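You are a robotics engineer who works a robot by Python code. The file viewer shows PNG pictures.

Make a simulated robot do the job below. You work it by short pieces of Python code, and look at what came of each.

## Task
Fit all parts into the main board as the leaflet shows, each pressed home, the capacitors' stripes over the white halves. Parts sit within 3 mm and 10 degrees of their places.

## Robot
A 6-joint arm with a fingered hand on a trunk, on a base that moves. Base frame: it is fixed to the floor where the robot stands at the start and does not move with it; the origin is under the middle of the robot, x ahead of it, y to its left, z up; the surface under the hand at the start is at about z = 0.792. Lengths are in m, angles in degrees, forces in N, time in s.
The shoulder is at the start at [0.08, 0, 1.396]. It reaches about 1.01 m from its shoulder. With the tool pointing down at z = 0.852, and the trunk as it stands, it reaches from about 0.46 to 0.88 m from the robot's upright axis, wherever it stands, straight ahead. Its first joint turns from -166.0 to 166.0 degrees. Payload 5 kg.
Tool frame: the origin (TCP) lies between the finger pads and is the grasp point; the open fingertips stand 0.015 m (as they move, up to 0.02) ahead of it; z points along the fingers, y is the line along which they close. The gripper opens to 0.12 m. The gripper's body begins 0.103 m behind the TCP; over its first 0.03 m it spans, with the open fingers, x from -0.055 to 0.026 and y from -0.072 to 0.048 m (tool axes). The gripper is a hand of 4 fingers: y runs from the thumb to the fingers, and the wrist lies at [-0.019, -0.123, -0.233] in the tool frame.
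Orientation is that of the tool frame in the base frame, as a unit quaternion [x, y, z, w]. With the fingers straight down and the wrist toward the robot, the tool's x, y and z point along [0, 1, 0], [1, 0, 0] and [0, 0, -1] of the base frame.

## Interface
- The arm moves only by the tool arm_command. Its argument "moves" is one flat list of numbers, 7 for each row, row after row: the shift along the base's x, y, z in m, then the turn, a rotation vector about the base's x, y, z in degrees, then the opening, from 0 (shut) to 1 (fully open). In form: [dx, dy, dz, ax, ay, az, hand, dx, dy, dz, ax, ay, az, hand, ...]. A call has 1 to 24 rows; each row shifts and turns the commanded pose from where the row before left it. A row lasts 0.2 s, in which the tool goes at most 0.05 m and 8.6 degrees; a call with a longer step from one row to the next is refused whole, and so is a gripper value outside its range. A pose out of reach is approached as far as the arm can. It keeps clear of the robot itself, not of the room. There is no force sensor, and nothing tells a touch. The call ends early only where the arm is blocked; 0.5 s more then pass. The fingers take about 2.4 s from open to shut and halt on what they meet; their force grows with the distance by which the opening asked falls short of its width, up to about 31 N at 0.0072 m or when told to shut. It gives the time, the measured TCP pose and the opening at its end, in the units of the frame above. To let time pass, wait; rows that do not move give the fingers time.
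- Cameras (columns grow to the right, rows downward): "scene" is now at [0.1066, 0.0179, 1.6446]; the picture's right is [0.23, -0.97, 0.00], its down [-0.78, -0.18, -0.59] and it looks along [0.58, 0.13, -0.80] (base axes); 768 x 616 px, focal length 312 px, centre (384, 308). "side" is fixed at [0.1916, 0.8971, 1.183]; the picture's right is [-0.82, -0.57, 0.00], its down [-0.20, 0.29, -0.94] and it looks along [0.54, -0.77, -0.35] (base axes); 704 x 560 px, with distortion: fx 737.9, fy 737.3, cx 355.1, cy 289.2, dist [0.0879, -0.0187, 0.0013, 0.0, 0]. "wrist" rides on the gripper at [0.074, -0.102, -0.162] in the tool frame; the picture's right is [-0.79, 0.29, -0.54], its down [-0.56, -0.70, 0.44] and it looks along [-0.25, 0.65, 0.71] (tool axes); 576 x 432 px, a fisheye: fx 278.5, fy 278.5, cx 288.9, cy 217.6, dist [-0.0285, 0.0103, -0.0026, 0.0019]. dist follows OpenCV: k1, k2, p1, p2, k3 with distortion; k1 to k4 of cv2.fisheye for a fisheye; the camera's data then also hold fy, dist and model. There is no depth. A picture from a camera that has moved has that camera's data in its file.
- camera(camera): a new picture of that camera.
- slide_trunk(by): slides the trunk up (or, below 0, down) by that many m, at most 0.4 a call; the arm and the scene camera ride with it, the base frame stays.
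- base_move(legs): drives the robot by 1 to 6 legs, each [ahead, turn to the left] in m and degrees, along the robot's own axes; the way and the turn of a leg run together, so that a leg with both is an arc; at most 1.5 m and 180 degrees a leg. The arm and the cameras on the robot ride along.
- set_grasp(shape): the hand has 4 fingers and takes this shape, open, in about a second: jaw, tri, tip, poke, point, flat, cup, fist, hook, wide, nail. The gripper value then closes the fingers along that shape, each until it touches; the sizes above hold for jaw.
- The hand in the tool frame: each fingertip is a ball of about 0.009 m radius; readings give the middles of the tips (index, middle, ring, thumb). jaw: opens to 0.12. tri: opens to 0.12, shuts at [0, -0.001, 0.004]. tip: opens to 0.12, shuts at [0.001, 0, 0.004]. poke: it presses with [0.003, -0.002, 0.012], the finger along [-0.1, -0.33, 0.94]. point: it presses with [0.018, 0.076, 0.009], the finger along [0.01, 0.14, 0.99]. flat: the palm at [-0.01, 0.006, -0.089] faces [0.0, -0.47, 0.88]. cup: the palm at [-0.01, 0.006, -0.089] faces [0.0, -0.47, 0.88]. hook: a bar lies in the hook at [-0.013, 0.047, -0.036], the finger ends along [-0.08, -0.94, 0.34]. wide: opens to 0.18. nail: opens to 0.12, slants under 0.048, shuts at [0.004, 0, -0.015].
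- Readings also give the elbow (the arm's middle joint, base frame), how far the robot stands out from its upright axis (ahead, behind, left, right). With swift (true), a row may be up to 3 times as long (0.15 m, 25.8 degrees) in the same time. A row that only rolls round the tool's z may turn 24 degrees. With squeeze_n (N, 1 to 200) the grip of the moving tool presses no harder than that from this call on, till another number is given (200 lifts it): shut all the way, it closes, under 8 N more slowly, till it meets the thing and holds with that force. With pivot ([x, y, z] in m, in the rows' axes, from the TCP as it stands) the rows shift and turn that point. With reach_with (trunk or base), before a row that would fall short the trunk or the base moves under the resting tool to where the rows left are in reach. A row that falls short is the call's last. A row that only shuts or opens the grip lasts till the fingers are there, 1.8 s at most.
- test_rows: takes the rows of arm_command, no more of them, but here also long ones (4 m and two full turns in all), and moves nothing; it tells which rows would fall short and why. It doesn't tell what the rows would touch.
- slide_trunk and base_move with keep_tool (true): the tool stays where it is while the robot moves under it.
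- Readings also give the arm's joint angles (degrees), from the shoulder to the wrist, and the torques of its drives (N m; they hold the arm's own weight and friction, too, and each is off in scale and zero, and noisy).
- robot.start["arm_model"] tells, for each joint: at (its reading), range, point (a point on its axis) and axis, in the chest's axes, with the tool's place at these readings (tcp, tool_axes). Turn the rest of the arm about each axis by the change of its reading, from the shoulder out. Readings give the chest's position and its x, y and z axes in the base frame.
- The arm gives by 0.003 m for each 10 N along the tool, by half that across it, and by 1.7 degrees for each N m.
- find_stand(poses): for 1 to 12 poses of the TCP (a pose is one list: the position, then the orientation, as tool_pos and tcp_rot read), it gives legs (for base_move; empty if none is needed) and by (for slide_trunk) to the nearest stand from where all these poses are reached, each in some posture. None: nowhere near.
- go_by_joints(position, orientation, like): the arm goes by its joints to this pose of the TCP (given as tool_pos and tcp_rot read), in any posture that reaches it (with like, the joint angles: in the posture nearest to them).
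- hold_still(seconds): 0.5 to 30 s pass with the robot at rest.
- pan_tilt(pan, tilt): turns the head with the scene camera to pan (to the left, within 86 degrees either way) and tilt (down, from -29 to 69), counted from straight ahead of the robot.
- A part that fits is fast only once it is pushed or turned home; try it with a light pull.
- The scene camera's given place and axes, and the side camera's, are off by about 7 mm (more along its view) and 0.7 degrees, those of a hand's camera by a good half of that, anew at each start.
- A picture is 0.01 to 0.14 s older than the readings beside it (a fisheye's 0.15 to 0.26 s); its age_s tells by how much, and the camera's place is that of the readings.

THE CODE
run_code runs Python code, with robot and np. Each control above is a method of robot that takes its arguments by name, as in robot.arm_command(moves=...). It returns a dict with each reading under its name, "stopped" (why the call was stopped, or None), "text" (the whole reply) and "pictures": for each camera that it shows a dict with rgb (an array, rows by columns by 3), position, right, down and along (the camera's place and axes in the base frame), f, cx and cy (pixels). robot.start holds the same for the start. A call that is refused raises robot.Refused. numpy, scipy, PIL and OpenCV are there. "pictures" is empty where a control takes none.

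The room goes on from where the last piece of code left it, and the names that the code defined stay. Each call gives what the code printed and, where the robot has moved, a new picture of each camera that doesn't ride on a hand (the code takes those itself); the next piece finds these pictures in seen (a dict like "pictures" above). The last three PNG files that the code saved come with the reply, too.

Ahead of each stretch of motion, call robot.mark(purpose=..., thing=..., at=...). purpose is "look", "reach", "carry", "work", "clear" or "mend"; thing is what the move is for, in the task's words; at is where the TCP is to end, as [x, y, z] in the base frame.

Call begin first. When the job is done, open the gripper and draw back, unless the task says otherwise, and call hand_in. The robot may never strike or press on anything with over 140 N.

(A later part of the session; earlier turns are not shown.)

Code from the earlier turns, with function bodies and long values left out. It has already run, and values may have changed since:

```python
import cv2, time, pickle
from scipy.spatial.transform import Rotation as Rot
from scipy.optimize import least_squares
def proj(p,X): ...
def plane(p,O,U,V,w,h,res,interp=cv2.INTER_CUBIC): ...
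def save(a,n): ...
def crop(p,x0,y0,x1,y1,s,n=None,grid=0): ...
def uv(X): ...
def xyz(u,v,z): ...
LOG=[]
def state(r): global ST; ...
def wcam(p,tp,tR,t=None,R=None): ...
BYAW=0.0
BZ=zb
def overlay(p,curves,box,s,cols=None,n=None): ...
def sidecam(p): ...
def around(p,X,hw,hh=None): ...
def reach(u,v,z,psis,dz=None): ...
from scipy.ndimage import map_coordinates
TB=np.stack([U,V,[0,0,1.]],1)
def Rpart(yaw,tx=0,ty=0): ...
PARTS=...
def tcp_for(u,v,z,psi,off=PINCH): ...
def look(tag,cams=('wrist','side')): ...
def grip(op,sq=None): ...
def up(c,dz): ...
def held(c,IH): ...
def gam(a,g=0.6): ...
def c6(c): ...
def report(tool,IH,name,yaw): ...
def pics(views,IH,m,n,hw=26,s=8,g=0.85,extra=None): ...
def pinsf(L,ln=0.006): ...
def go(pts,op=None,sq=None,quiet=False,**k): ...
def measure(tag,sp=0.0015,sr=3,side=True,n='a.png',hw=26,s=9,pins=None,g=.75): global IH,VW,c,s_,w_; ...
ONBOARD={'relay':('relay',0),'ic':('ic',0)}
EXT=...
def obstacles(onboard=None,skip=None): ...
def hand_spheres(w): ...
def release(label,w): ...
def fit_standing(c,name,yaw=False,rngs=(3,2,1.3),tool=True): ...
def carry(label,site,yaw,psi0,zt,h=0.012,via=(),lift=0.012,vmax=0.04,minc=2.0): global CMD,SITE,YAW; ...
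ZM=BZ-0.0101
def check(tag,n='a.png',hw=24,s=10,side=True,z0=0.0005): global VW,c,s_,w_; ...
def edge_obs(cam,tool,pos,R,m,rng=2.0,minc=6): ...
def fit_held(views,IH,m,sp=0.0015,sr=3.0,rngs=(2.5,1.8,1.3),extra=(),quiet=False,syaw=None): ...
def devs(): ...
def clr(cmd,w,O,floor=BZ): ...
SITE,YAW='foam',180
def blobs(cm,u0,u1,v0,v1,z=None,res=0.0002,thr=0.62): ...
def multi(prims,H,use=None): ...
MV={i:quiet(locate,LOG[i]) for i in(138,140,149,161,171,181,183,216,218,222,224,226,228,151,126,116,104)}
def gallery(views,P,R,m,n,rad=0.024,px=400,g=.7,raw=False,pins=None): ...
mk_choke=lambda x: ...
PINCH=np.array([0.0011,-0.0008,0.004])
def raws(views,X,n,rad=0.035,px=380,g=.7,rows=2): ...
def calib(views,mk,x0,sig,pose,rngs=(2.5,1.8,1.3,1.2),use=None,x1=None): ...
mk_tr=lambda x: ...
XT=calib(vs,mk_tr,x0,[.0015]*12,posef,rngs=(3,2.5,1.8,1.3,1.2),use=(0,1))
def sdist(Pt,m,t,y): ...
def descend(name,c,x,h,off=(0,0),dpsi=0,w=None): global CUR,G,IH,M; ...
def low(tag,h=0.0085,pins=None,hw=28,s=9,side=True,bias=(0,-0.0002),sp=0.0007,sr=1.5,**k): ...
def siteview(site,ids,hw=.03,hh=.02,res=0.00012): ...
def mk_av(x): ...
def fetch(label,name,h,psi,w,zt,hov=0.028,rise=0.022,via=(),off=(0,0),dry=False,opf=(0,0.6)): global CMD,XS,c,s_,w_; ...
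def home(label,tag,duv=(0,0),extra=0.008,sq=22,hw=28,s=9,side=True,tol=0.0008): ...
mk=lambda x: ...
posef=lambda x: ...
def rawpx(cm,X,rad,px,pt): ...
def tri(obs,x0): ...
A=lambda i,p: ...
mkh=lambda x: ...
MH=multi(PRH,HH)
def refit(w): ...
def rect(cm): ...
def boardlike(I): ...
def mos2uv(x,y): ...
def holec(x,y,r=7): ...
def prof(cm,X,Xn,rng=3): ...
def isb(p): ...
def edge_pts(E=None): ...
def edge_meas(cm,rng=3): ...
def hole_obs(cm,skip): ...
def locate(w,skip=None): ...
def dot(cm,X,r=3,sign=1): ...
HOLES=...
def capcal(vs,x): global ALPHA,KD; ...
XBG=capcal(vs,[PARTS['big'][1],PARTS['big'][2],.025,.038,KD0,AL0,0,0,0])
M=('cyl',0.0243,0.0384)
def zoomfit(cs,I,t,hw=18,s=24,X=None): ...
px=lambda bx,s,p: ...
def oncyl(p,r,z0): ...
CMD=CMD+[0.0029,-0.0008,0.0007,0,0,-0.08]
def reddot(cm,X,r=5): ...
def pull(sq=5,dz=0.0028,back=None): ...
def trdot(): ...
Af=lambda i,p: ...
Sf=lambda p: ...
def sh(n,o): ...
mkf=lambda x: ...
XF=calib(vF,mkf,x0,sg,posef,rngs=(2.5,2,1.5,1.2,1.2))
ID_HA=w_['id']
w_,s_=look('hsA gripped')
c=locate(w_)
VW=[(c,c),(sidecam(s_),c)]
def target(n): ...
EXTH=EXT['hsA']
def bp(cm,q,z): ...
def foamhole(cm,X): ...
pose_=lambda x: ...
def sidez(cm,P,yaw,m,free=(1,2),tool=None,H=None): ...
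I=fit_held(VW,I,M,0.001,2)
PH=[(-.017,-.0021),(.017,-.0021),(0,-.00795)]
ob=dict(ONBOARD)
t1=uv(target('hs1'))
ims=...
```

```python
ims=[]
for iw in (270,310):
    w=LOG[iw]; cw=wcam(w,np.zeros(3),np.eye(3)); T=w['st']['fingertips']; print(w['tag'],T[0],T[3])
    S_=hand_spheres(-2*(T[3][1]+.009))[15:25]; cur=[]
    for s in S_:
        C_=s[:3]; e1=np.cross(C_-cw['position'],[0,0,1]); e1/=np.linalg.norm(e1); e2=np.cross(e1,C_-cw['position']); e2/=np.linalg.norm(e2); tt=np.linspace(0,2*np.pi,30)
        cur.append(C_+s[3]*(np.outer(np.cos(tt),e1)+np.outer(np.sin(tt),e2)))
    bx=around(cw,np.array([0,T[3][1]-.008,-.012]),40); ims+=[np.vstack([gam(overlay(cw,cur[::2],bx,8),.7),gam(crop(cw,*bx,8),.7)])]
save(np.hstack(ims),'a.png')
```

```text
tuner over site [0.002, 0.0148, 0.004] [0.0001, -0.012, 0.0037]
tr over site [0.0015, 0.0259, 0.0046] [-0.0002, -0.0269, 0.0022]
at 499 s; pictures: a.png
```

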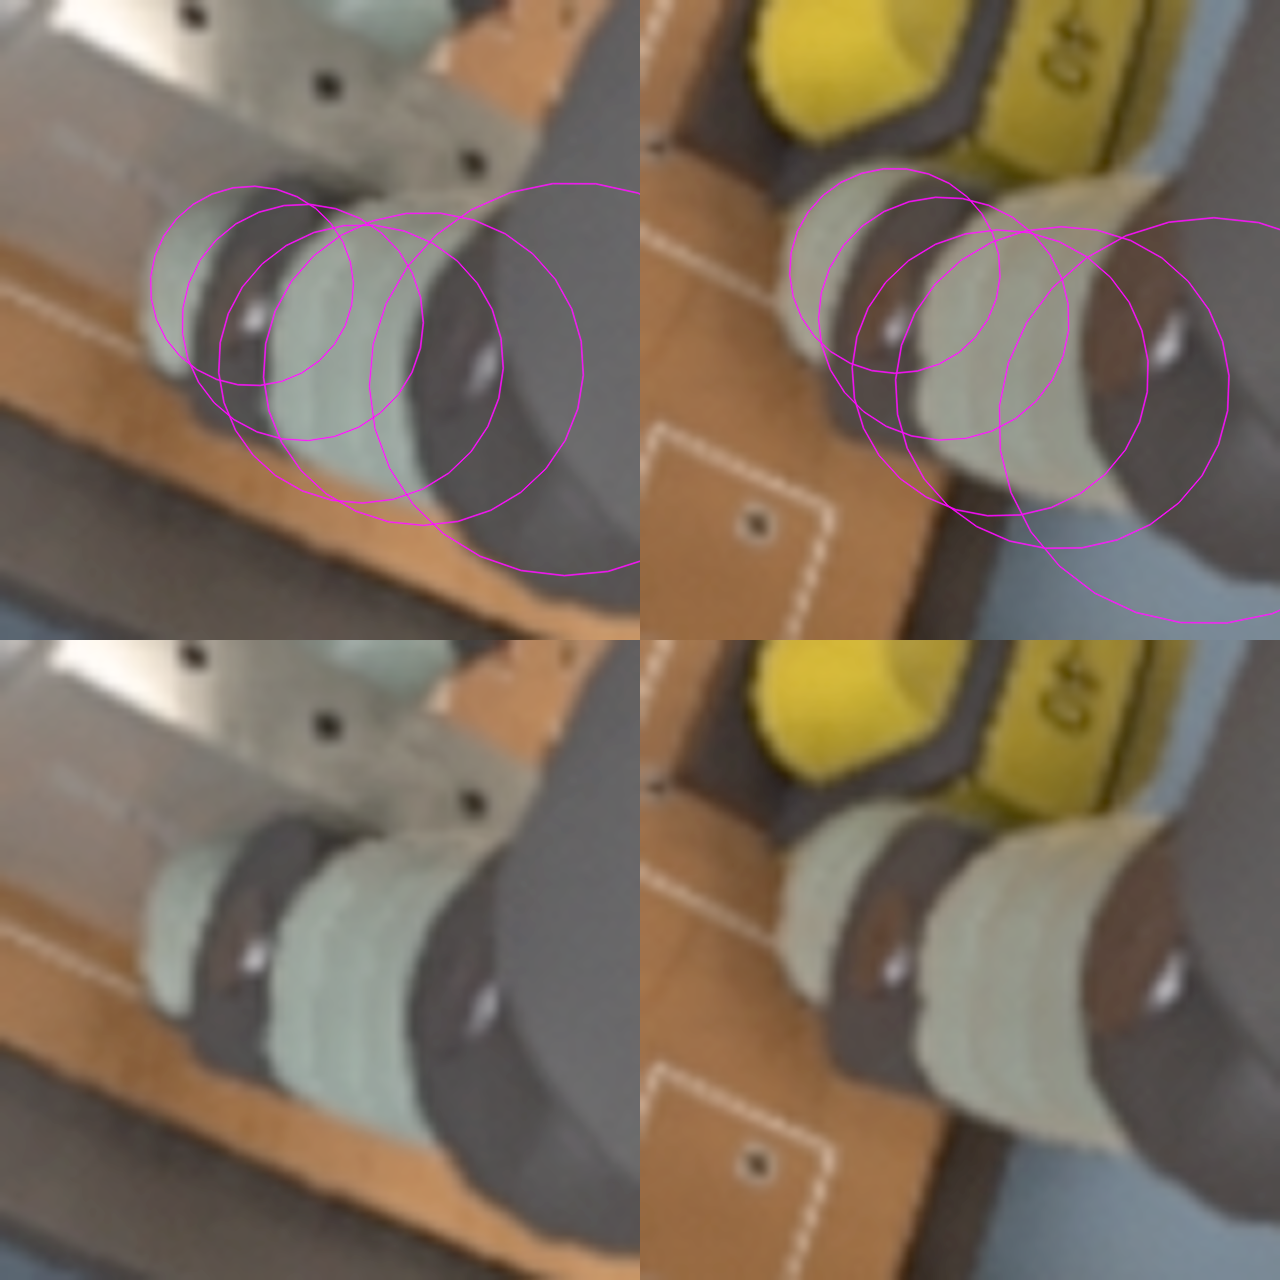

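```python
robot.mark(purpose='clear',thing='heat sink',at=xyz(*up(CMD,0.035)[:3]).tolist())
go([CMD+[0,0.0022,0.0096,0,0,0]],vmax=0.005,ease=False,quiet=True)
release('heat sink',0.018)
ps=fetch('heat sink','hsB',0.0365,-91.5,0.054,0.866,hov=0.022,rise=0.02,via=[(0.10,0.738,0.866,-72,0,0)],off=(0,-0.0008),opf=(0.15,0.8))
ID_HB=w_['id']; gallery([c,sidecam(s_)],*ps,MH,'a.png',rad=.05,px=550)
print('hs2 at rest',sidez(sidecam(s_),target('hs2'),BYAW,MH,H=.03))
```

```text
clear (np.float64(6.5), 'brownB') (np.float64(12.3), 'hsB') at grasp ([(24.4, 'fb'), (227.3, 'tuner')], 27.5)
t 504.8 cmd [203.9 744.1 855.9] [-91.5   0.    0. ] err [-2.2  2.6 -0.2] w 0.0515 tq [3.0, 22.32, -1.99, 10.29, -1.96, -0.03, 0.01] trunk 0.147
loc corners 0 foam 4 holes 0 edges [0 0 0 0] dev [-1.    2.8  -0.19] [0.01 0.01 0.05] sd [0.5  0.3  0.72] med 0.09
hsB stands off by mm [ 1.38 -0.99] n 128
w 0.0515 [[0.0006, 0.0353, 0.0044], [0.0006, -0.0374, 0.0033]]
hs2 at rest (array([-0.  , -0.39,  0.22]), 72)
at 505 s; pictures: scene, side, a.png
```

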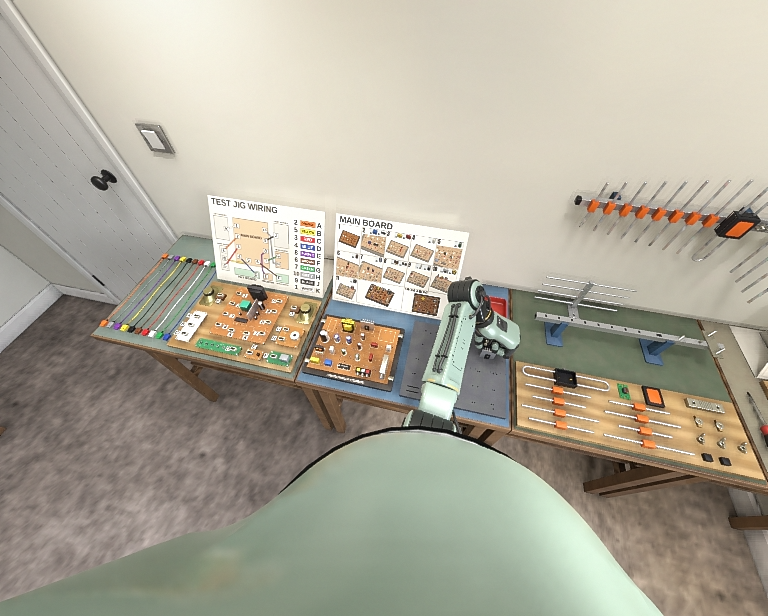

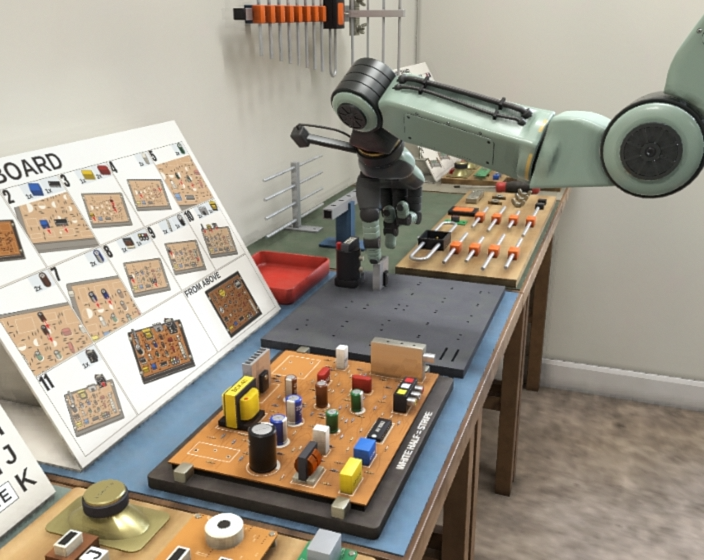

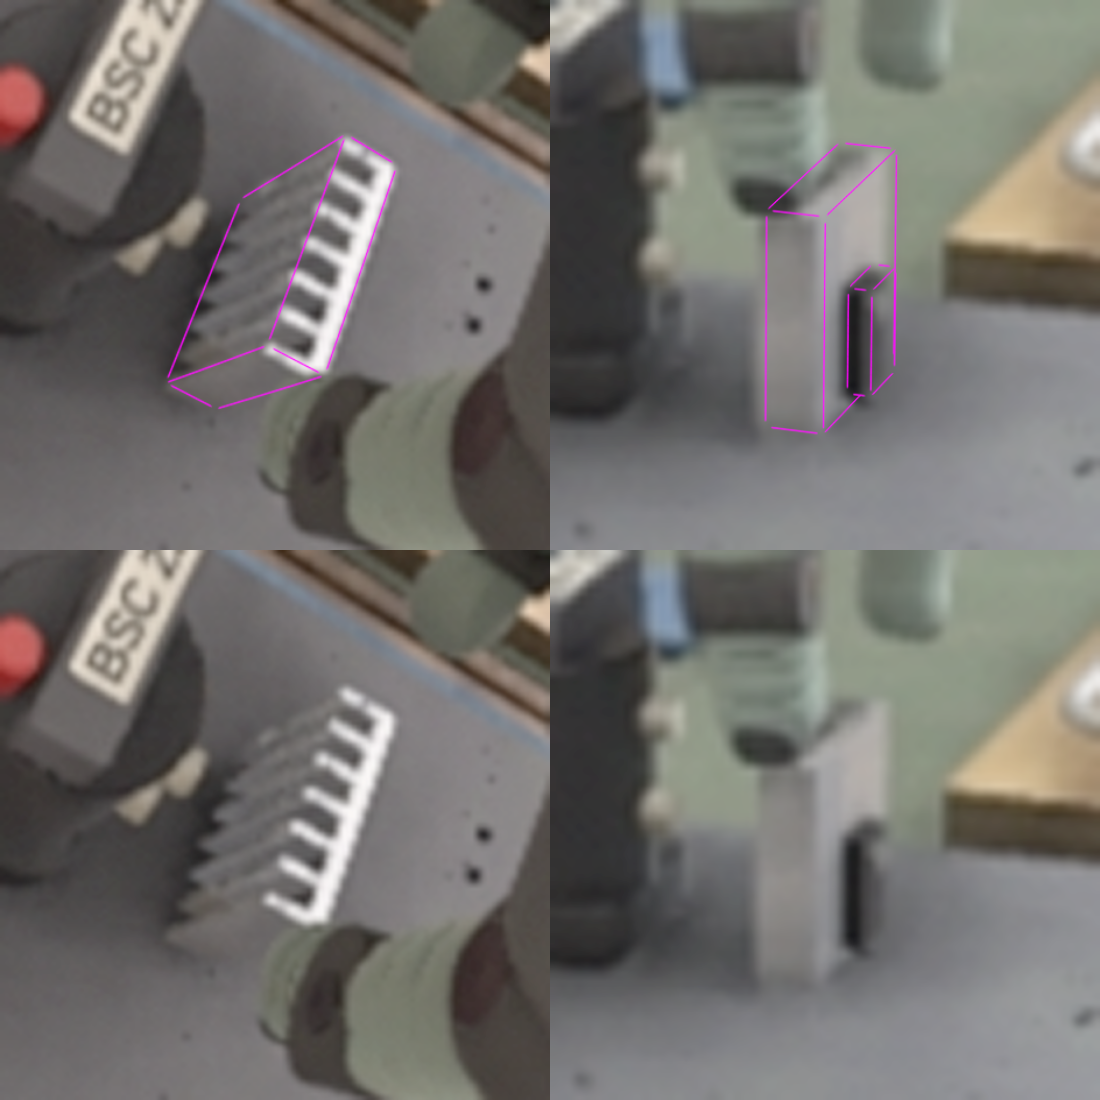

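```python
MF=multi(mkf(XF),.068,use=(0,2))
def reloc(c,objs,pts=()):
    x=np.zeros(3); w=c
    cam=lambda x: wcam(w,c['tp']+x,c['tR'])
    for rng in(3,2,1.3):
        obs=[(P,R,edge_obs(cam(x),cam(x),P,R,m,rng)) for P,R,m in objs]
        def f(x):
            cm=cam(x); return np.concatenate([((proj(cm,P+o[:,:3]@R.T)-o[:,3:5])*o[:,5:7]).sum(1)*o[:,7]/0.6 for P,R,o in obs]+[(proj(cm,X)-q)/.15 for X,q in pts]+[x/.002])
        x=least_squares(f,x,loss='cauchy',x_scale=.001).x
    print('reloc',(uv(x)*1e3).round(2),'dev',((uv(c['tp']+x)-c6(c['st']['cmd'])[:3])*1e3).round(2)); return cam(x)
b=blobs(c,-.03,.25,.575,.82); print(b.round(4)); pts=[]
for q in b:
    dd=np.linalg.norm(HOLES-q,axis=1); print((dd.min()*1e3).round(1),end=' ')
    if dd.min()<.002: pts.append((xyz(*HOLES[dd.argmin()],ZM),proj(c,xyz(*q,ZM))))
objs=[(xyz(*PARTS['hsB'][1:3],ZM),Rpart(0),MH),(xyz(XF[0],XF[1],ZM),Rpart(0),MF)]
c1=reloc(c,objs[:1]); c2=reloc(c,objs); c3=reloc(c,objs,pts)
gallery([c2],*objs[0],'a.png',rad=.05,px=550); gallery([c2],*objs[1],'b.png',rad=.05,px=550)
```

```text
[[0.0989 0.7666]
 [0.2057 0.7637]
 [0.2052 0.7527]
 [0.1851 0.7522]
 [0.192  0.752 ]
 [0.1176 0.6866]
 [0.1219 0.6426]
 [0.1295 0.6425]
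 [0.1651 0.6424]
 [0.1268 0.5925]
 [0.1673 0.5926]
 [0.1737 0.5924]]
70.6 105.6 97.5 83.4 87.7 0.1 0.1 0.0 0.2 0.2 0.4 0.2 reloc [-2.98  2.17  2.7 ] dev [-3.98  4.97  2.5 ]
reloc [ 0.07  0.13 -1.81] dev [-0.93  2.93 -2.01]
reloc [-0.14  0.22 -1.42] dev [-1.14  3.02 -1.61]
at 505 s; pictures: a.png, b.png
```

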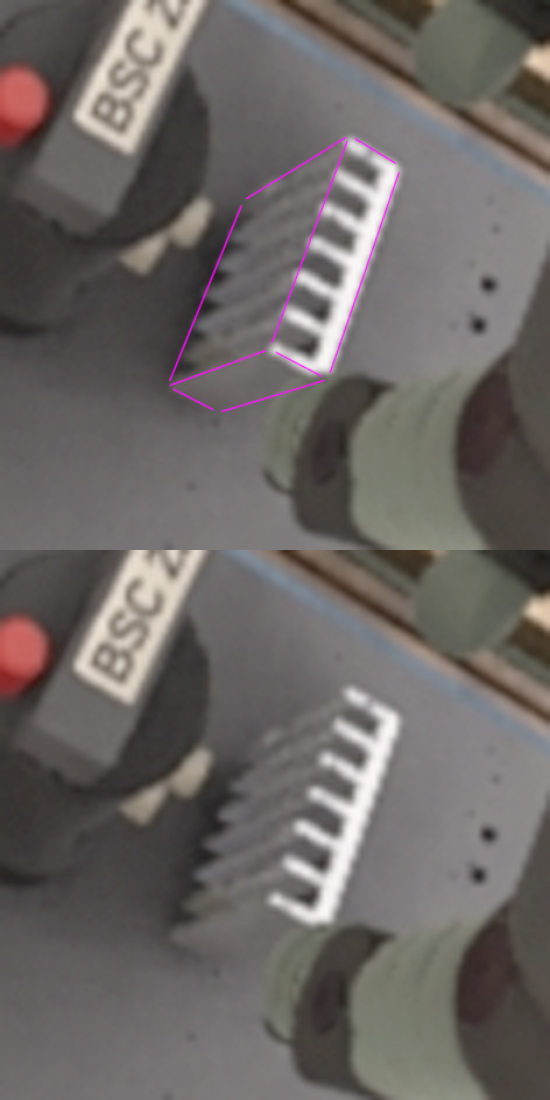

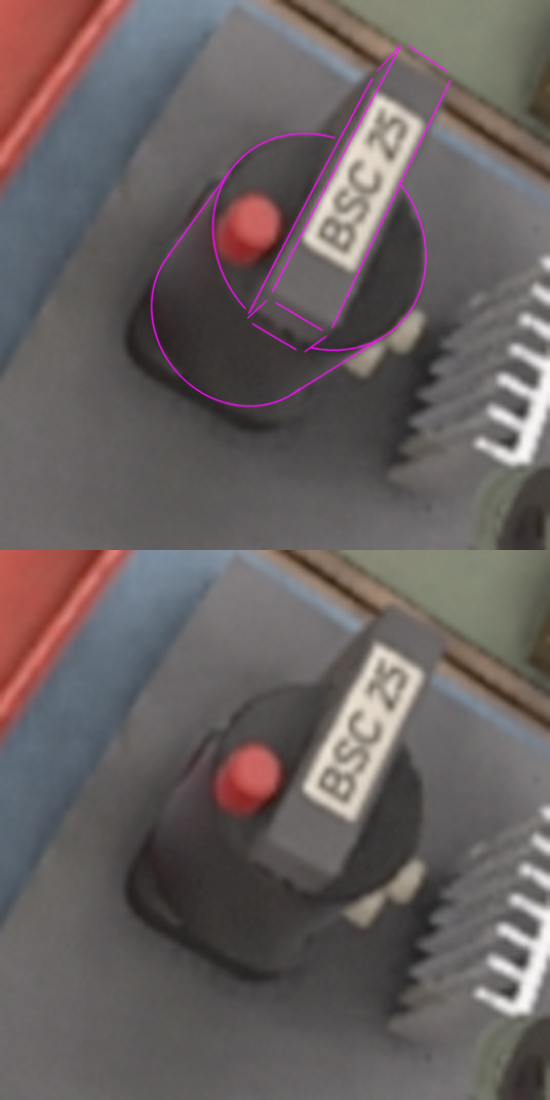

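```python
HOLES=np.vstack([HOLES[:28],[[XT[0]-.012,XT[1]+.0129],[XT[0]+.012,XT[1]+.0129],[XT[0]-.007,XT[1]-.0131],[XT[0]+.007,XT[1]-.0131],[XBG[0]-.005,XBG[1]],[XBG[0]+.005,XBG[1]]]])
c=reloc(locate(w_),objs,pts+[(xyz(XT[0]-.012,XT[1]+.0129,ZM),proj(c,xyz(*b[0],ZM)))]); MV[ID_HB]=c
XS,ps=fit_standing(c,'hsB')
descend('hsB',c,XS,0.0365,off=(0,-0.0005))
w_,s_=look('hsB open'); c=locate(w_); XS,ps=fit_standing(c,'hsB')
print('block centre at pinch height in tool',((c['tR'].T@(ps[0]+[0,0,.0365]-c['tp']))*1e3).round(2),[ST['fingertips'][i] for i in(0,3)])
gallery([c,sidecam(s_)],*ps,MH,'a.png',rad=.05,px=550)
```

```text
loc corners 0 foam 5 holes 0 edges [0 0 0 0] dev [-0.87  2.73 -0.21] [ 0.01  0.01 -0.02] sd [0.23 0.19 0.45] med 0.11
reloc [-0.2   0.23 -1.54] dev [-1.07  2.97 -1.75]
hsB stands off by mm [ 0.17 -0.14] n 127
clear ([(24.2, 'fb'), (227.5, 'tuner')], 27.5)
t 506.3 cmd [202.7 744.3 834.8] [-91.5   0.    0. ] err [-1.9  1.  -1.1] w 0.0515 tq [2.64, 23.02, -1.78, 9.96, -1.87, -0.03, 0.08] trunk 0.147
loc corners 0 foam 6 holes 0 edges [0 0 0 0] dev [-0.97  2.68 -0.6 ] [0.   0.02 0.02] sd [0.24 0.19 0.44] med 0.16
hsB stands off by mm [ 1.77 -0.98] n 122
block centre at pinch height in tool [1.09 0.7  5.16] [[0.0006, 0.0353, 0.0044], [0.0006, -0.0374, 0.0033]]
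at 507 s; pictures: scene, side, a.png
```

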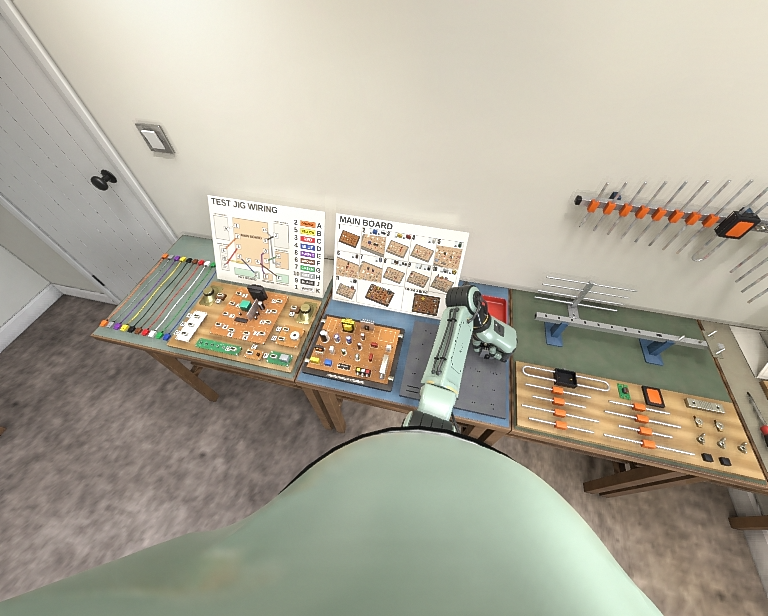

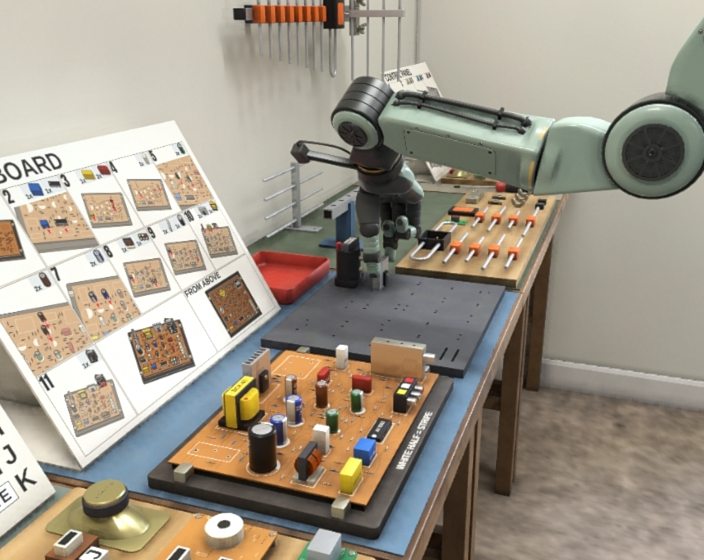

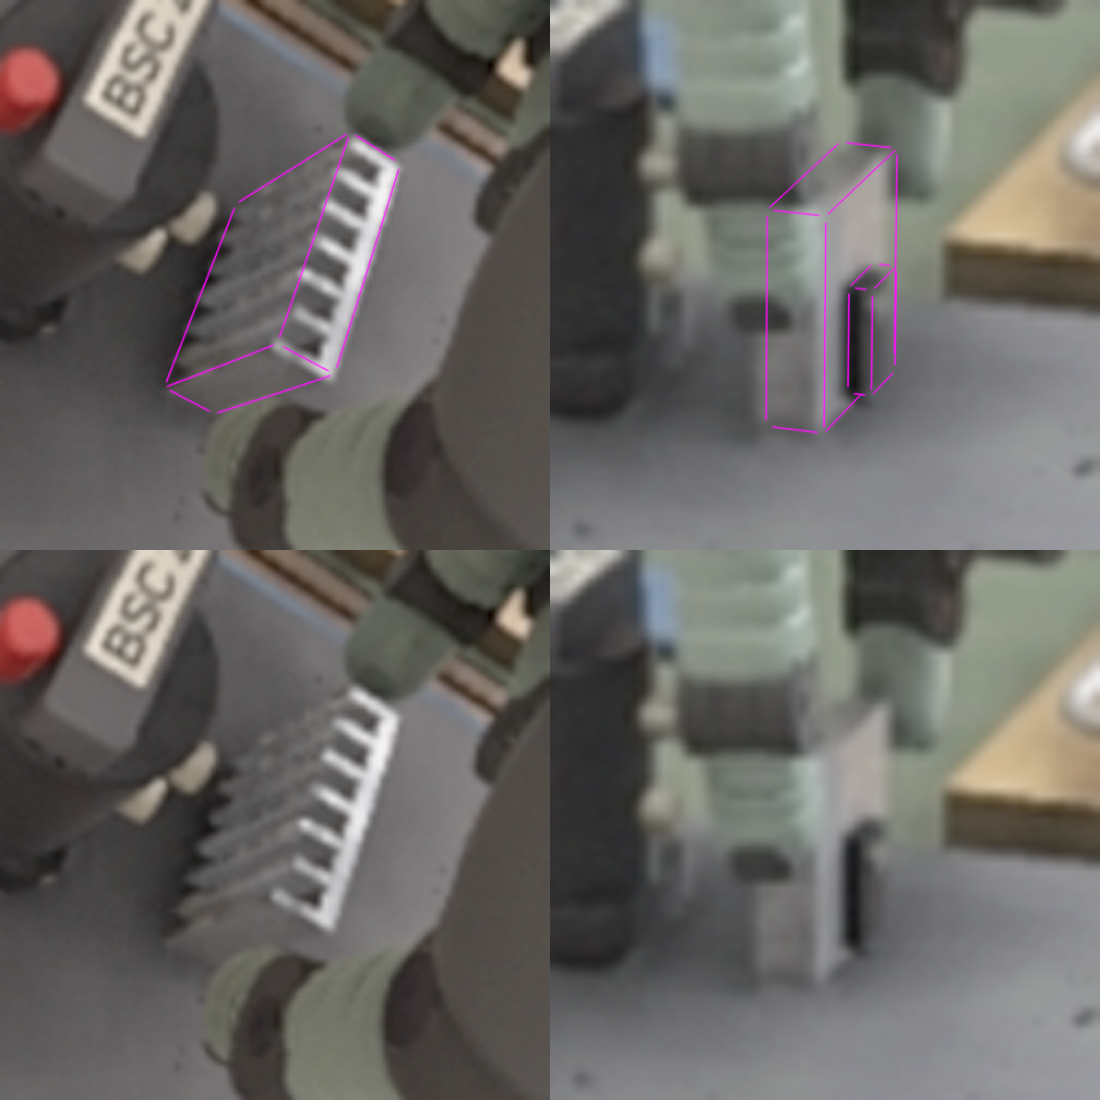

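```python
c_open=c; ps_open=ps
grip(0,12)
w_,s_=look('hsB gripped'); c=locate(w_); MV[w_['id']]=c
print(ST['width'],[ST['fingertips'][i] for i in(0,3)])
u,v=PARTS['hsB'][1:3]; IH=(c['tR'].T@(xyz(u+.001,v-.0005,ZM+.001)-c['tp']),c['tR'].T@Rpart(0))
VW=[(c,c)]; IH=fit_held(VW,IH,M,0.0007,1.0); print(IH[0]*1e3, uv(held(c,IH)[0]), np.degrees((TB.T@held(c,IH)[1])[:2,2]))
pics([(c,c),(sidecam(s_),c)],IH,M,'a.png',hw=44,s=7,g=.75)
```

```text
t 507.9 cmd [202.7 744.3 834.8] [-91.5   0.    0. ] err [-1.7  1.3 -0.8] w 0.037 tq [2.17, 22.48, -1.82, 9.76, -1.87, -0.01, 0.11] trunk 0.147
loc corners 0 foam 7 holes 0 edges [0 0 0 0] dev [-1.    2.53 -0.85] [-0.01  0.04  0.01] sd [0.23 0.19 0.44] med 0.13
0.0365 [[0.0008, 0.0257, 0.0051], [-0.0003, -0.0292, 0.0025]]
fit: shift mm(tool) [ 0.09 -1.46 -0.14] rot deg(tool) [-0.3 -0.2 -0.2] sd rot [0.6 0.2 0.3] n/med [(88, 0.19)]
[ 1.68399405 -1.31946066 40.26086485] [0.20040693 0.74854857 0.79370043] [-0.33324702  0.23074461]
at 508 s; pictures: scene, side, a.png
```

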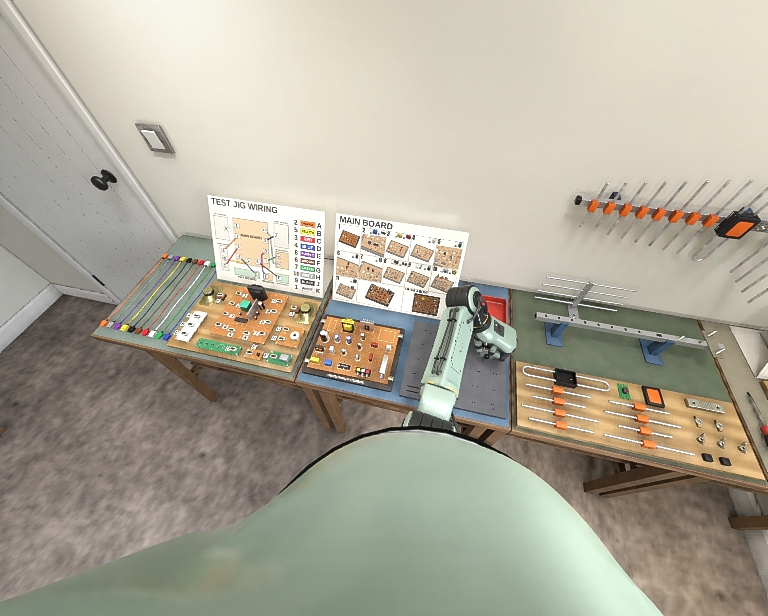

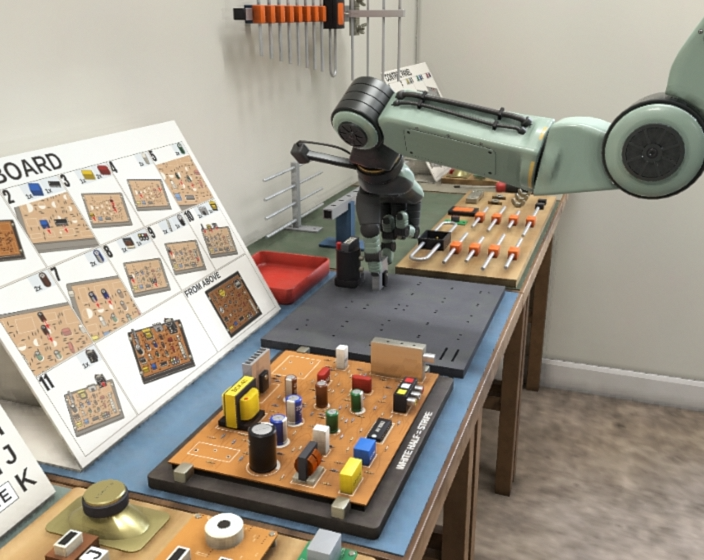

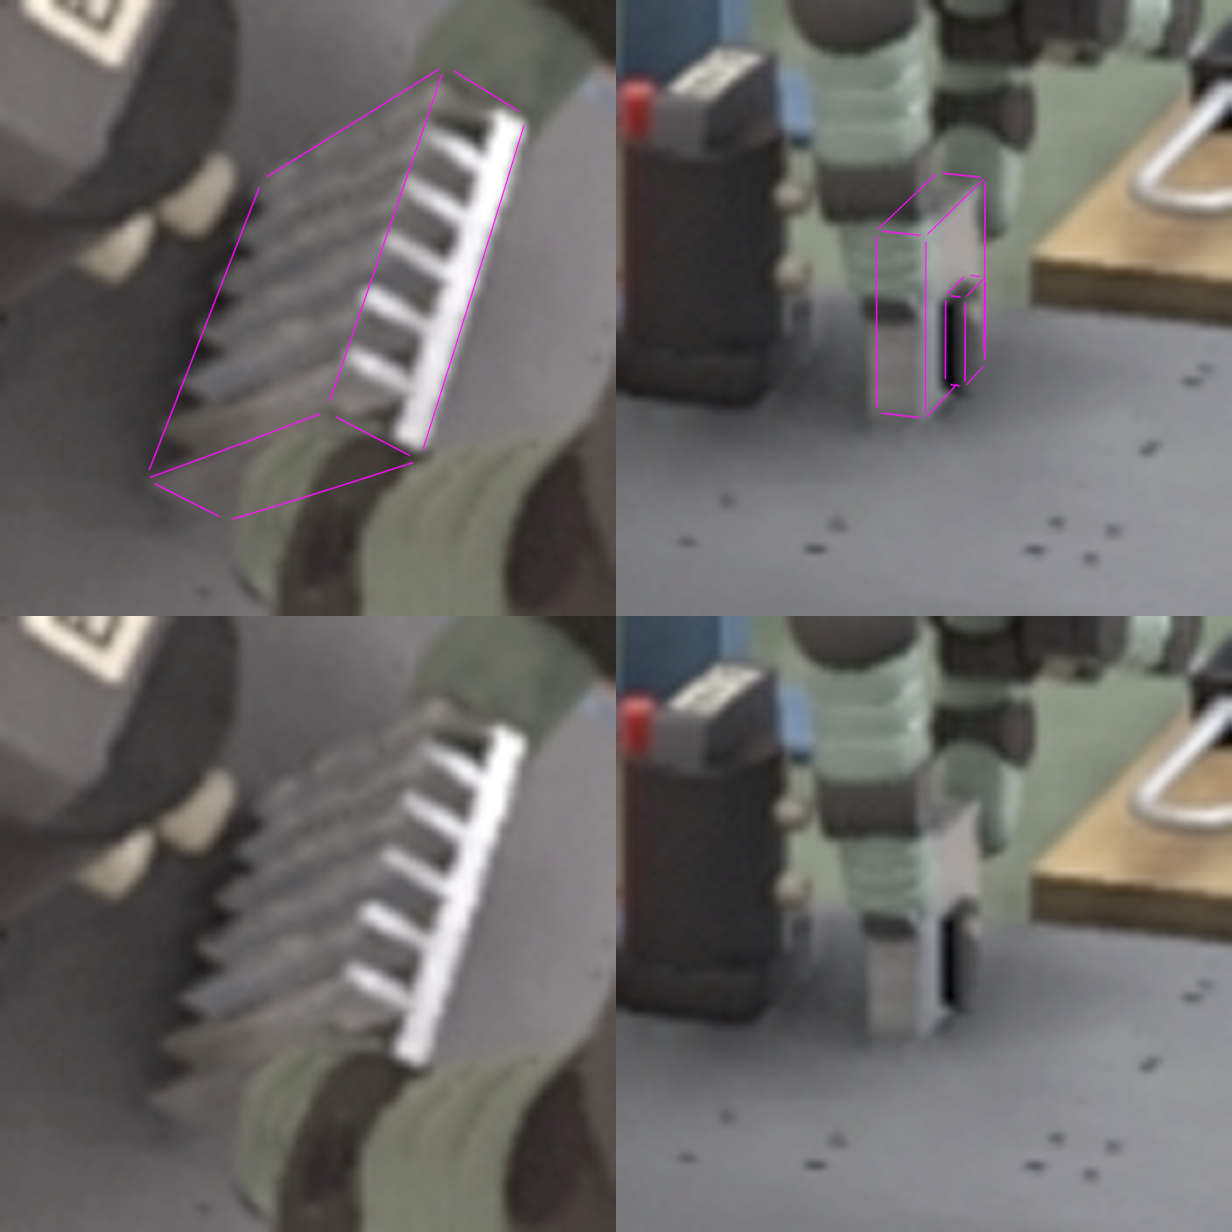

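```python
EXT['hsB']=('box',.042,.022,.042)
carry('heat sink','hs1',90,-1.5,0.898,h=0.012)
d=measure('hs1 over site',pins=PH,hw=50,s=6,sp=0.001,sr=2)
print(clr(np.r_[uv(c['tp']),CMD[3:]],0.0385,obstacles(skip='hsB')))
```

```text
clear (np.float64(7.5), 'hsA/part') seated (np.float64(-0.004564019963279028), 'big')
t 512.9 cmd [-303.3  744.6  855.7] [-1.6 -0.4  0.2] err [-2.6  2.9 -0.6] w 0.0366 tq [1.84, 23.66, -1.9, 11.36, -1.39, 0.76, 0.11] trunk 0.147
loc corners 6 foam 0 holes 0 edges [34  0  0 11] dev [-2.79  3.31 -1.33] [-0.03 -0.06  0.08] sd [0.24 0.11 0.4 ] med 0.11
w 0.0366 [[0.0008, 0.0257, 0.0051], [-0.0003, -0.0292, 0.0025]]
fit: shift mm(tool) [ 0.19 -0.23  1.11] rot deg(tool) [4.7 1.7 3.5] sd rot [0.3 0.2 0.1] n/med [(119, 0.26), (94, 0.51)]
hs1 foot off mm (u,v,z) [-1.51 -2.29 10.48] yaw off -3.3 lean of axis to u,v deg [1.8 4.7]
([(9.0, 'big'), (35.3, 'blueB')], 38.9)
at 513 s; pictures: scene, side, a.png
```

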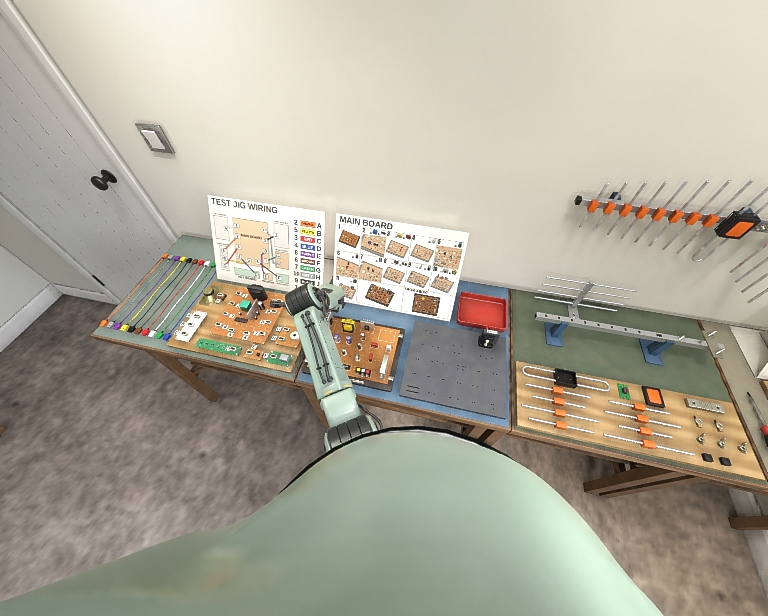

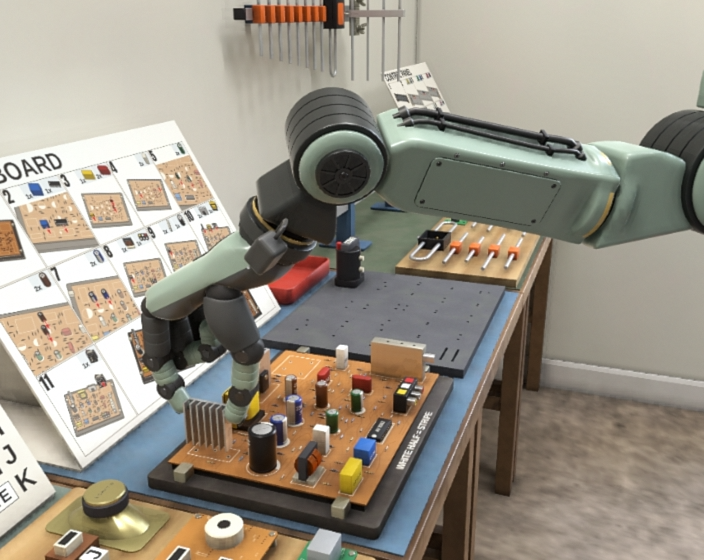

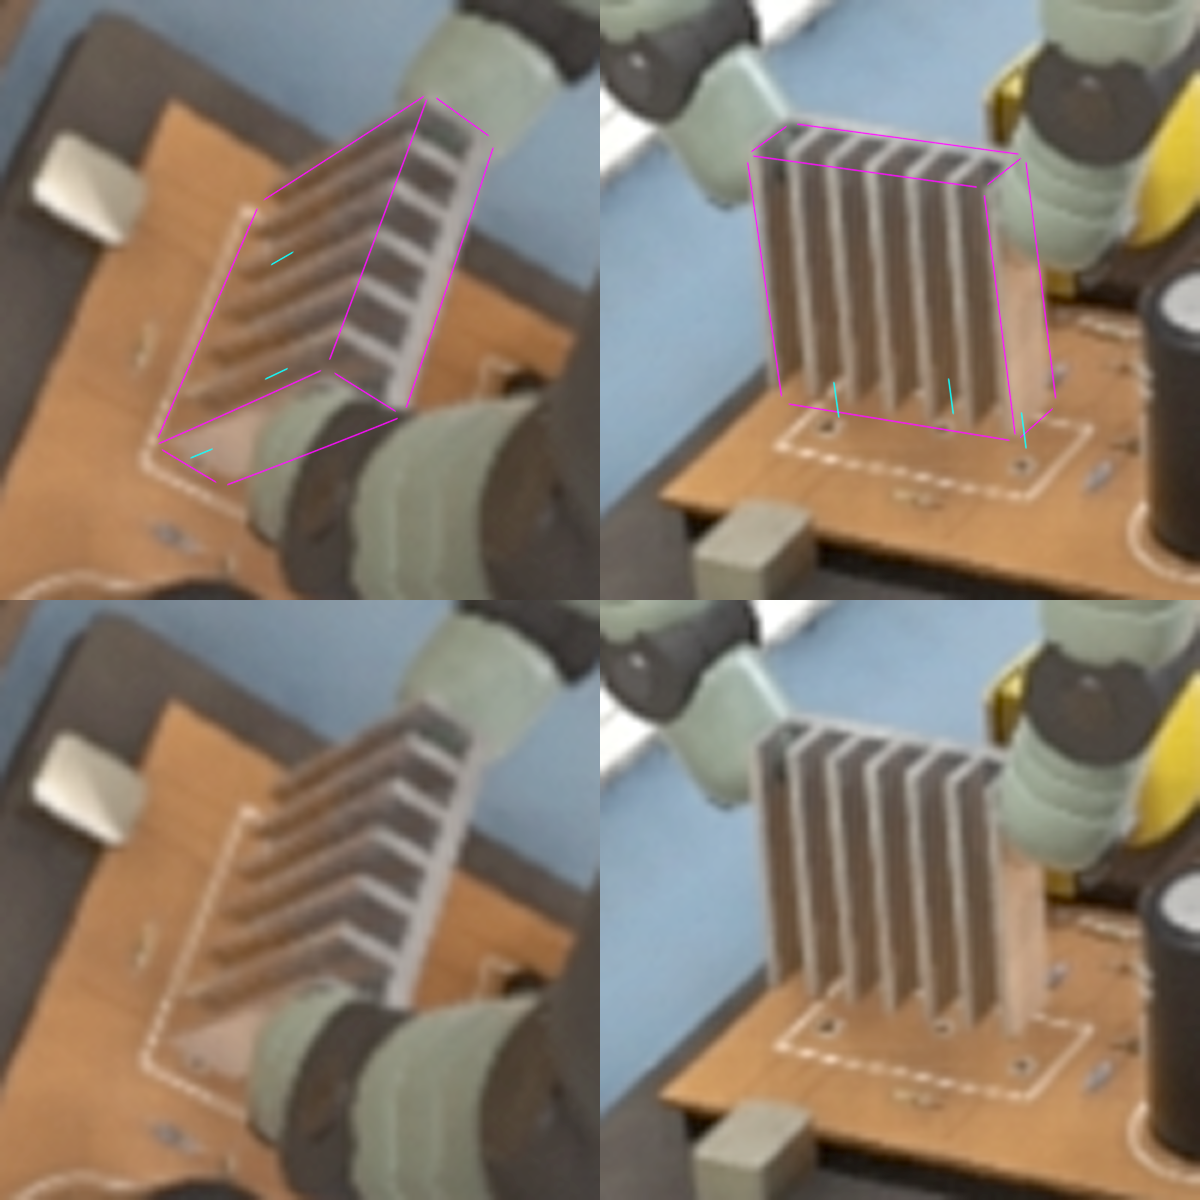

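```python
def comb_lines(kind,p=.0068,H=.0418):
    L=[]
    for k in range(-2,3):
        L.append((np.array([[k*p,y,H] for y in np.linspace(-.001,.0042,4)]),'r'))
        if kind=='side': L.append((np.array([[k*p,.00555,z] for z in np.linspace(.003,.038,9)]),'r'))
        if kind=='wrist': L.append((np.array([[k*p,.00555,z] for z in np.linspace(.008,.036,6)]),'w'))
    L.append((np.array([[x,-.0041,H] for x in np.linspace(-.015,.017,9)]),'p'))
    return L
def ridge_obs(cm,P,R,L,rng=1.6,kinds='rp',minc=8):
    im=cv2.GaussianBlur(cm['rgb'][...,2].astype(np.float32),(0,0),.5); out=[]; ts=np.arange(-rng-1.5,rng+1.51,.25)
    for e,kd in L:
        if kd not in kinds: continue
        q=proj(cm,P+e@R.T); tg=np.gradient(q,axis=0); tg/=np.linalg.norm(tg,axis=1)[:,None]; nr=np.stack([-tg[:,1],tg[:,0]],1)
        for j in range(len(e)):
            pr=sum(map_coordinates(im,(q[j]+ts[:,None]*nr[j]+a*tg[j])[:,::-1].T,order=3,mode='nearest') for a in(-.5,0,.5))/3
            sc=np.minimum(pr[6:-6]-pr[:-12],pr[6:-6]-pr[12:]); s2=2*pr[6:-6]-pr[:-12]-pr[12:]; k=s2.argmax()
            if k in(0,len(s2)-1) or sc[k]<minc*.3 or s2[k]<2*minc: continue
            t=ts[6+k]+.25*(s2[k-1]-s2[k+1])/(2*(s2[k-1]-2*s2[k]+s2[k+1])-1e-9); out.append([*e[j],*(q[j]+t*nr[j]),*nr[j],'rpw'.index(kd)])
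    return np.array(out).reshape(-1,8)
def fit_comb(views,I,sp=.0015,sr=2,p=.0068,H=.0418,freep=False,kinds='rp',extra=()):
    x=np.zeros(7); ctr=np.array([0,0,.03])
    def pose(x):
        R=Rot.from_rotvec(x[3:6]).as_matrix()@I[1]; return I[0]+I[1]@ctr+x[:3]-R@ctr,R
    for rng in(2.2,1.6,1.2):
        obs=[ridge_obs(cm,*held(t,pose(x)),comb_lines(kd,p*(1+x[6]),H),rng,kinds) for cm,t,kd in views]; s0=x[6]
        def f(x,parts=False):
            res=[]
            for (cm,t,kd),o in zip(views,obs):
                P,R=held(t,pose(x)); X=o[:,:3]*[(1+x[6])/(1+s0),1,1]; res.append(((proj(cm,P+X@R.T)-o[:,3:5])*o[:,5:7]).sum(1))
            if parts: return res
            ex=[((proj(cm,held(t,pose(x))[0]+held(t,pose(x))[1]@np.array(X))-q)/sg) for cm,t,X,q,sg in extra]
            return np.concatenate([r/.25 for r in res]+ex+[x[:3]/sp,x[3:6]/np.radians(sr),[x[6]/(.03 if freep else 1e-5)]])
        s=least_squares(f,x,loss='cauchy',f_scale=2,x_scale=[.001]*3+[.03]*4); x=s.x
    print('comb shift',(x[:3]*1e3).round(2),np.degrees(x[3:6]).round(1),'pitch',round(p*(1+x[6])*1e3,3),'sd',(np.sqrt(np.diag(np.linalg.inv(s.jac.T@s.jac)))[:6]*np.r_[1e3,1e3,1e3,57,57,57]).round(2),[(len(r),np.median(abs(r)).round(2)) for r in f(x,True)])
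    return pose(x)
def combpic(views,I,n,hw=40,s=10):
    cols=[]
    for cm,t,kd in views:
        P,R=held(t,I); cur=[P+e@R.T for e,k_ in comb_lines(kd)]+[P+np.array([[-.0204,.00555,0],[.0204,.00555,0]])@R.T]; ex=pinsf(PH,.0064)(P,R); bx=around(cm,P+R[:,2]*.017,hw)
        cols.append(gam(overlay(cm,cur+ex,bx,s,[(255,0,255)]*len(cur)+[(0,255,255)]*3),.8))
    save(np.hstack(cols),n)
cg=MV[ID_HB+4]; print(cg['tag'])
Ig=(np.array([.00168,-.00132,.04026]),cg['tR'].T@Rpart(0)); cs=sidecam(s_)
Ig=fit_comb([(cg,cg,'wrist')],Ig,.001,1)
VC=[(c,c,'wrist'),(cs,c,'side')]
I=fit_comb(VC,Ig,freep=True); report(c,I,SITE,YAW); print(I[0]*1e3); combpic(VC,I,'a.png')
```

```text
hsB gripped
comb shift [-0.36 -0.88  0.66] [ 0.4  0.1 -0.1] pitch 6.8 sd [0.48 0.57 0.81 0.59 0.93 0.81] [(22, np.float64(0.06))]
comb shift [ 2.19 -0.84 -1.63] [-0.7 -0.1  0.4] pitch 6.697 sd [0.19 0.15 0.16 0.46 0.67 0.52] [(23, np.float64(0.07)), (65, np.float64(0.04))]
hs1 foot off mm (u,v,z) [-2.21 -1.19 12.46] yaw off -0.5 lean of axis to u,v deg [0.2 0. ]
[ 3.51004744 -2.85526671 39.28862035]
at 513 s; pictures: a.png
```

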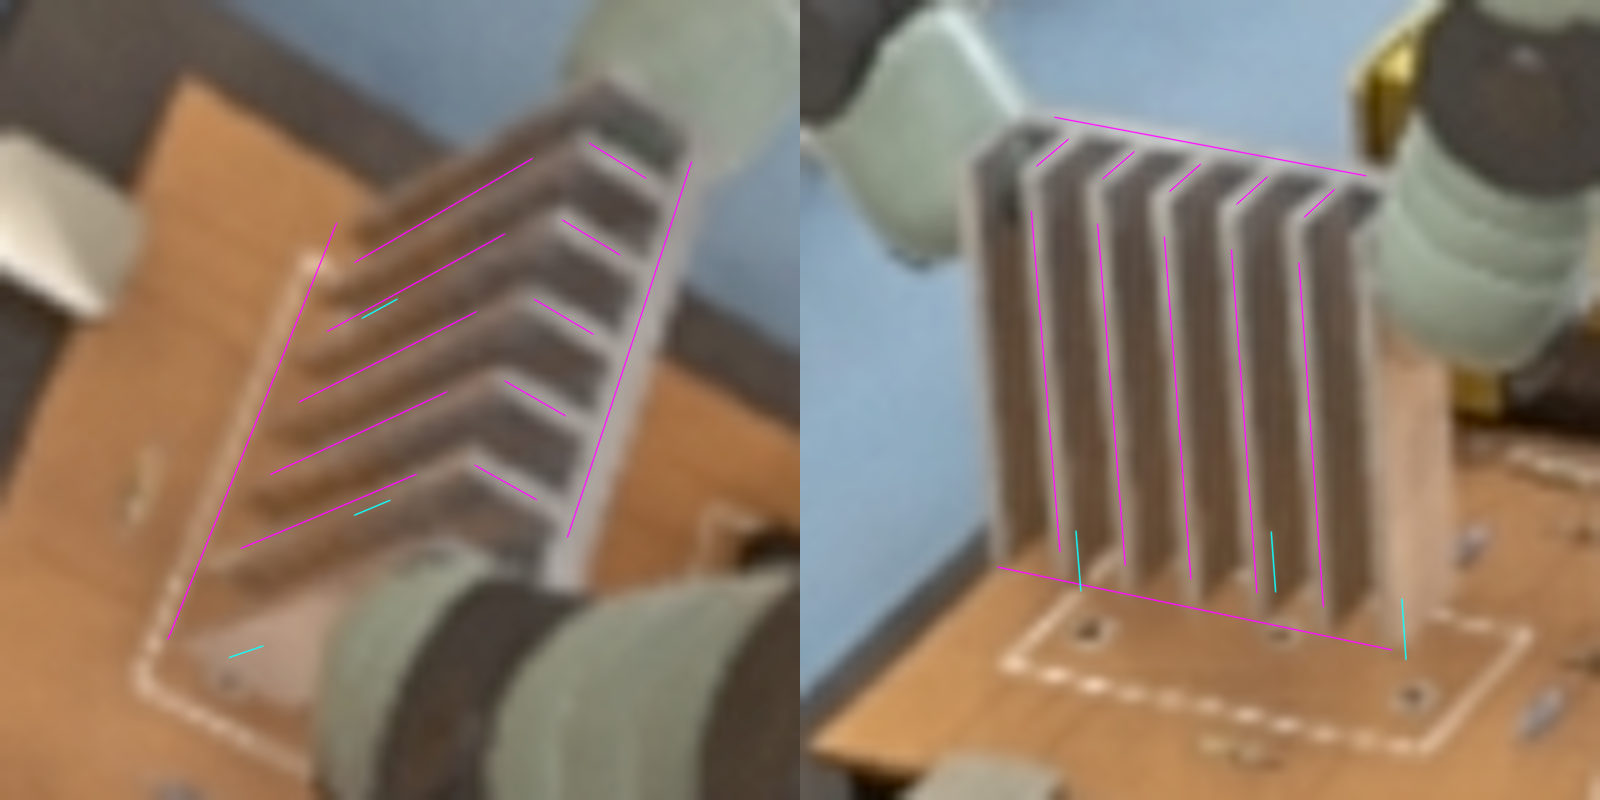

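```python
def toprect(cm,P,R,H,res=.00008,hx=.024,hy=.009):
    return plane(cm,P+R@[-hx,hy,H],R[:,0],-R[:,1],2*hx,2*hy,res)
uB,vB=PARTS['hsB'][1:3]; uA,vA_=PARTS['hsA'][1:3]
rows=[]
for nm,cm,P,R in [(i,MV[i],xyz(uB,vB,ZM),Rpart(0)) for i in(138,140,280,282,304)]+[(i,MV[i],xyz(uA,vA_,ZM),Rpart(0)) for i in(181,268,ID_HA)]+[('g',cg,*held(cg,Ig)),('now',c,*held(c,I))]:
    a=gam(toprect(cm,P,R,.0418),1.0).copy()
    for y in(-.00555,-.0025,.00555): Y=int(round((.009-y)/.00008)); cv2.line(a,(0,Y),(25,Y),(255,0,255),1); cv2.line(a,(575,Y),(599,Y),(255,0,255),1)
    cv2.putText(a,str(nm),(30,14),0,.5,(255,0,255)); rows.append(a)
    g=a[...,2].astype(float); ys=.009-np.arange(g.shape[0])*.00008
    fin=np.mean([g[:,int(round((.024+k*.0067)/.00008))-3:int(round((.024+k*.0067)/.00008))+4].mean(1) for k in(-2,-1,0)],0); gap=np.mean([g[:,int(round((.024+k*.0067)/.00008))-3:int(round((.024+k*.0067)/.00008))+4].mean(1) for k in(-2.5,-1.5,-.5)],0)
    dg=np.gradient(cv2.GaussianBlur(gap[:,None],(0,0),2)[:,0]); df=np.gradient(cv2.GaussianBlur(fin[:,None],(0,0),2)[:,0])
    sel=lambda d,a,b,s:round(ys[np.where((ys>a)&(ys<b),s*d,-9e9).argmax()]*1e3,2)
    print(nm,'plate back',sel(dg,-.0045,0,1),'plate front',sel(dg,-.0085,-.004,-1),'fin tip',sel(df,.003,.0085,1))
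save(np.hstack([np.vstack(rows[:5]),np.vstack(rows[5:])]),'a.png')
```

```text
138 plate back -2.52 plate front -5.48 fin tip 5.96
140 plate back -2.12 plate front -5.32 fin tip 5.88
280 plate back -2.76 plate front -6.04 fin tip 5.48
282 plate back -2.6 plate front -6.04 fin tip 5.16
304 plate back -1.24 plate front -6.52 fin tip 4.76
181 plate back -3.32 plate front -6.52 fin tip 4.76
268 plate back -2.44 plate front -5.96 fin tip 4.6
324 plate back -2.6 plate front -5.72 fin tip 5.56
g plate back -1.88 plate front -5.32 fin tip 5.88
now plate back -3.0 plate front -6.2 fin tip 5.08
at 513 s; pictures: a.png
```

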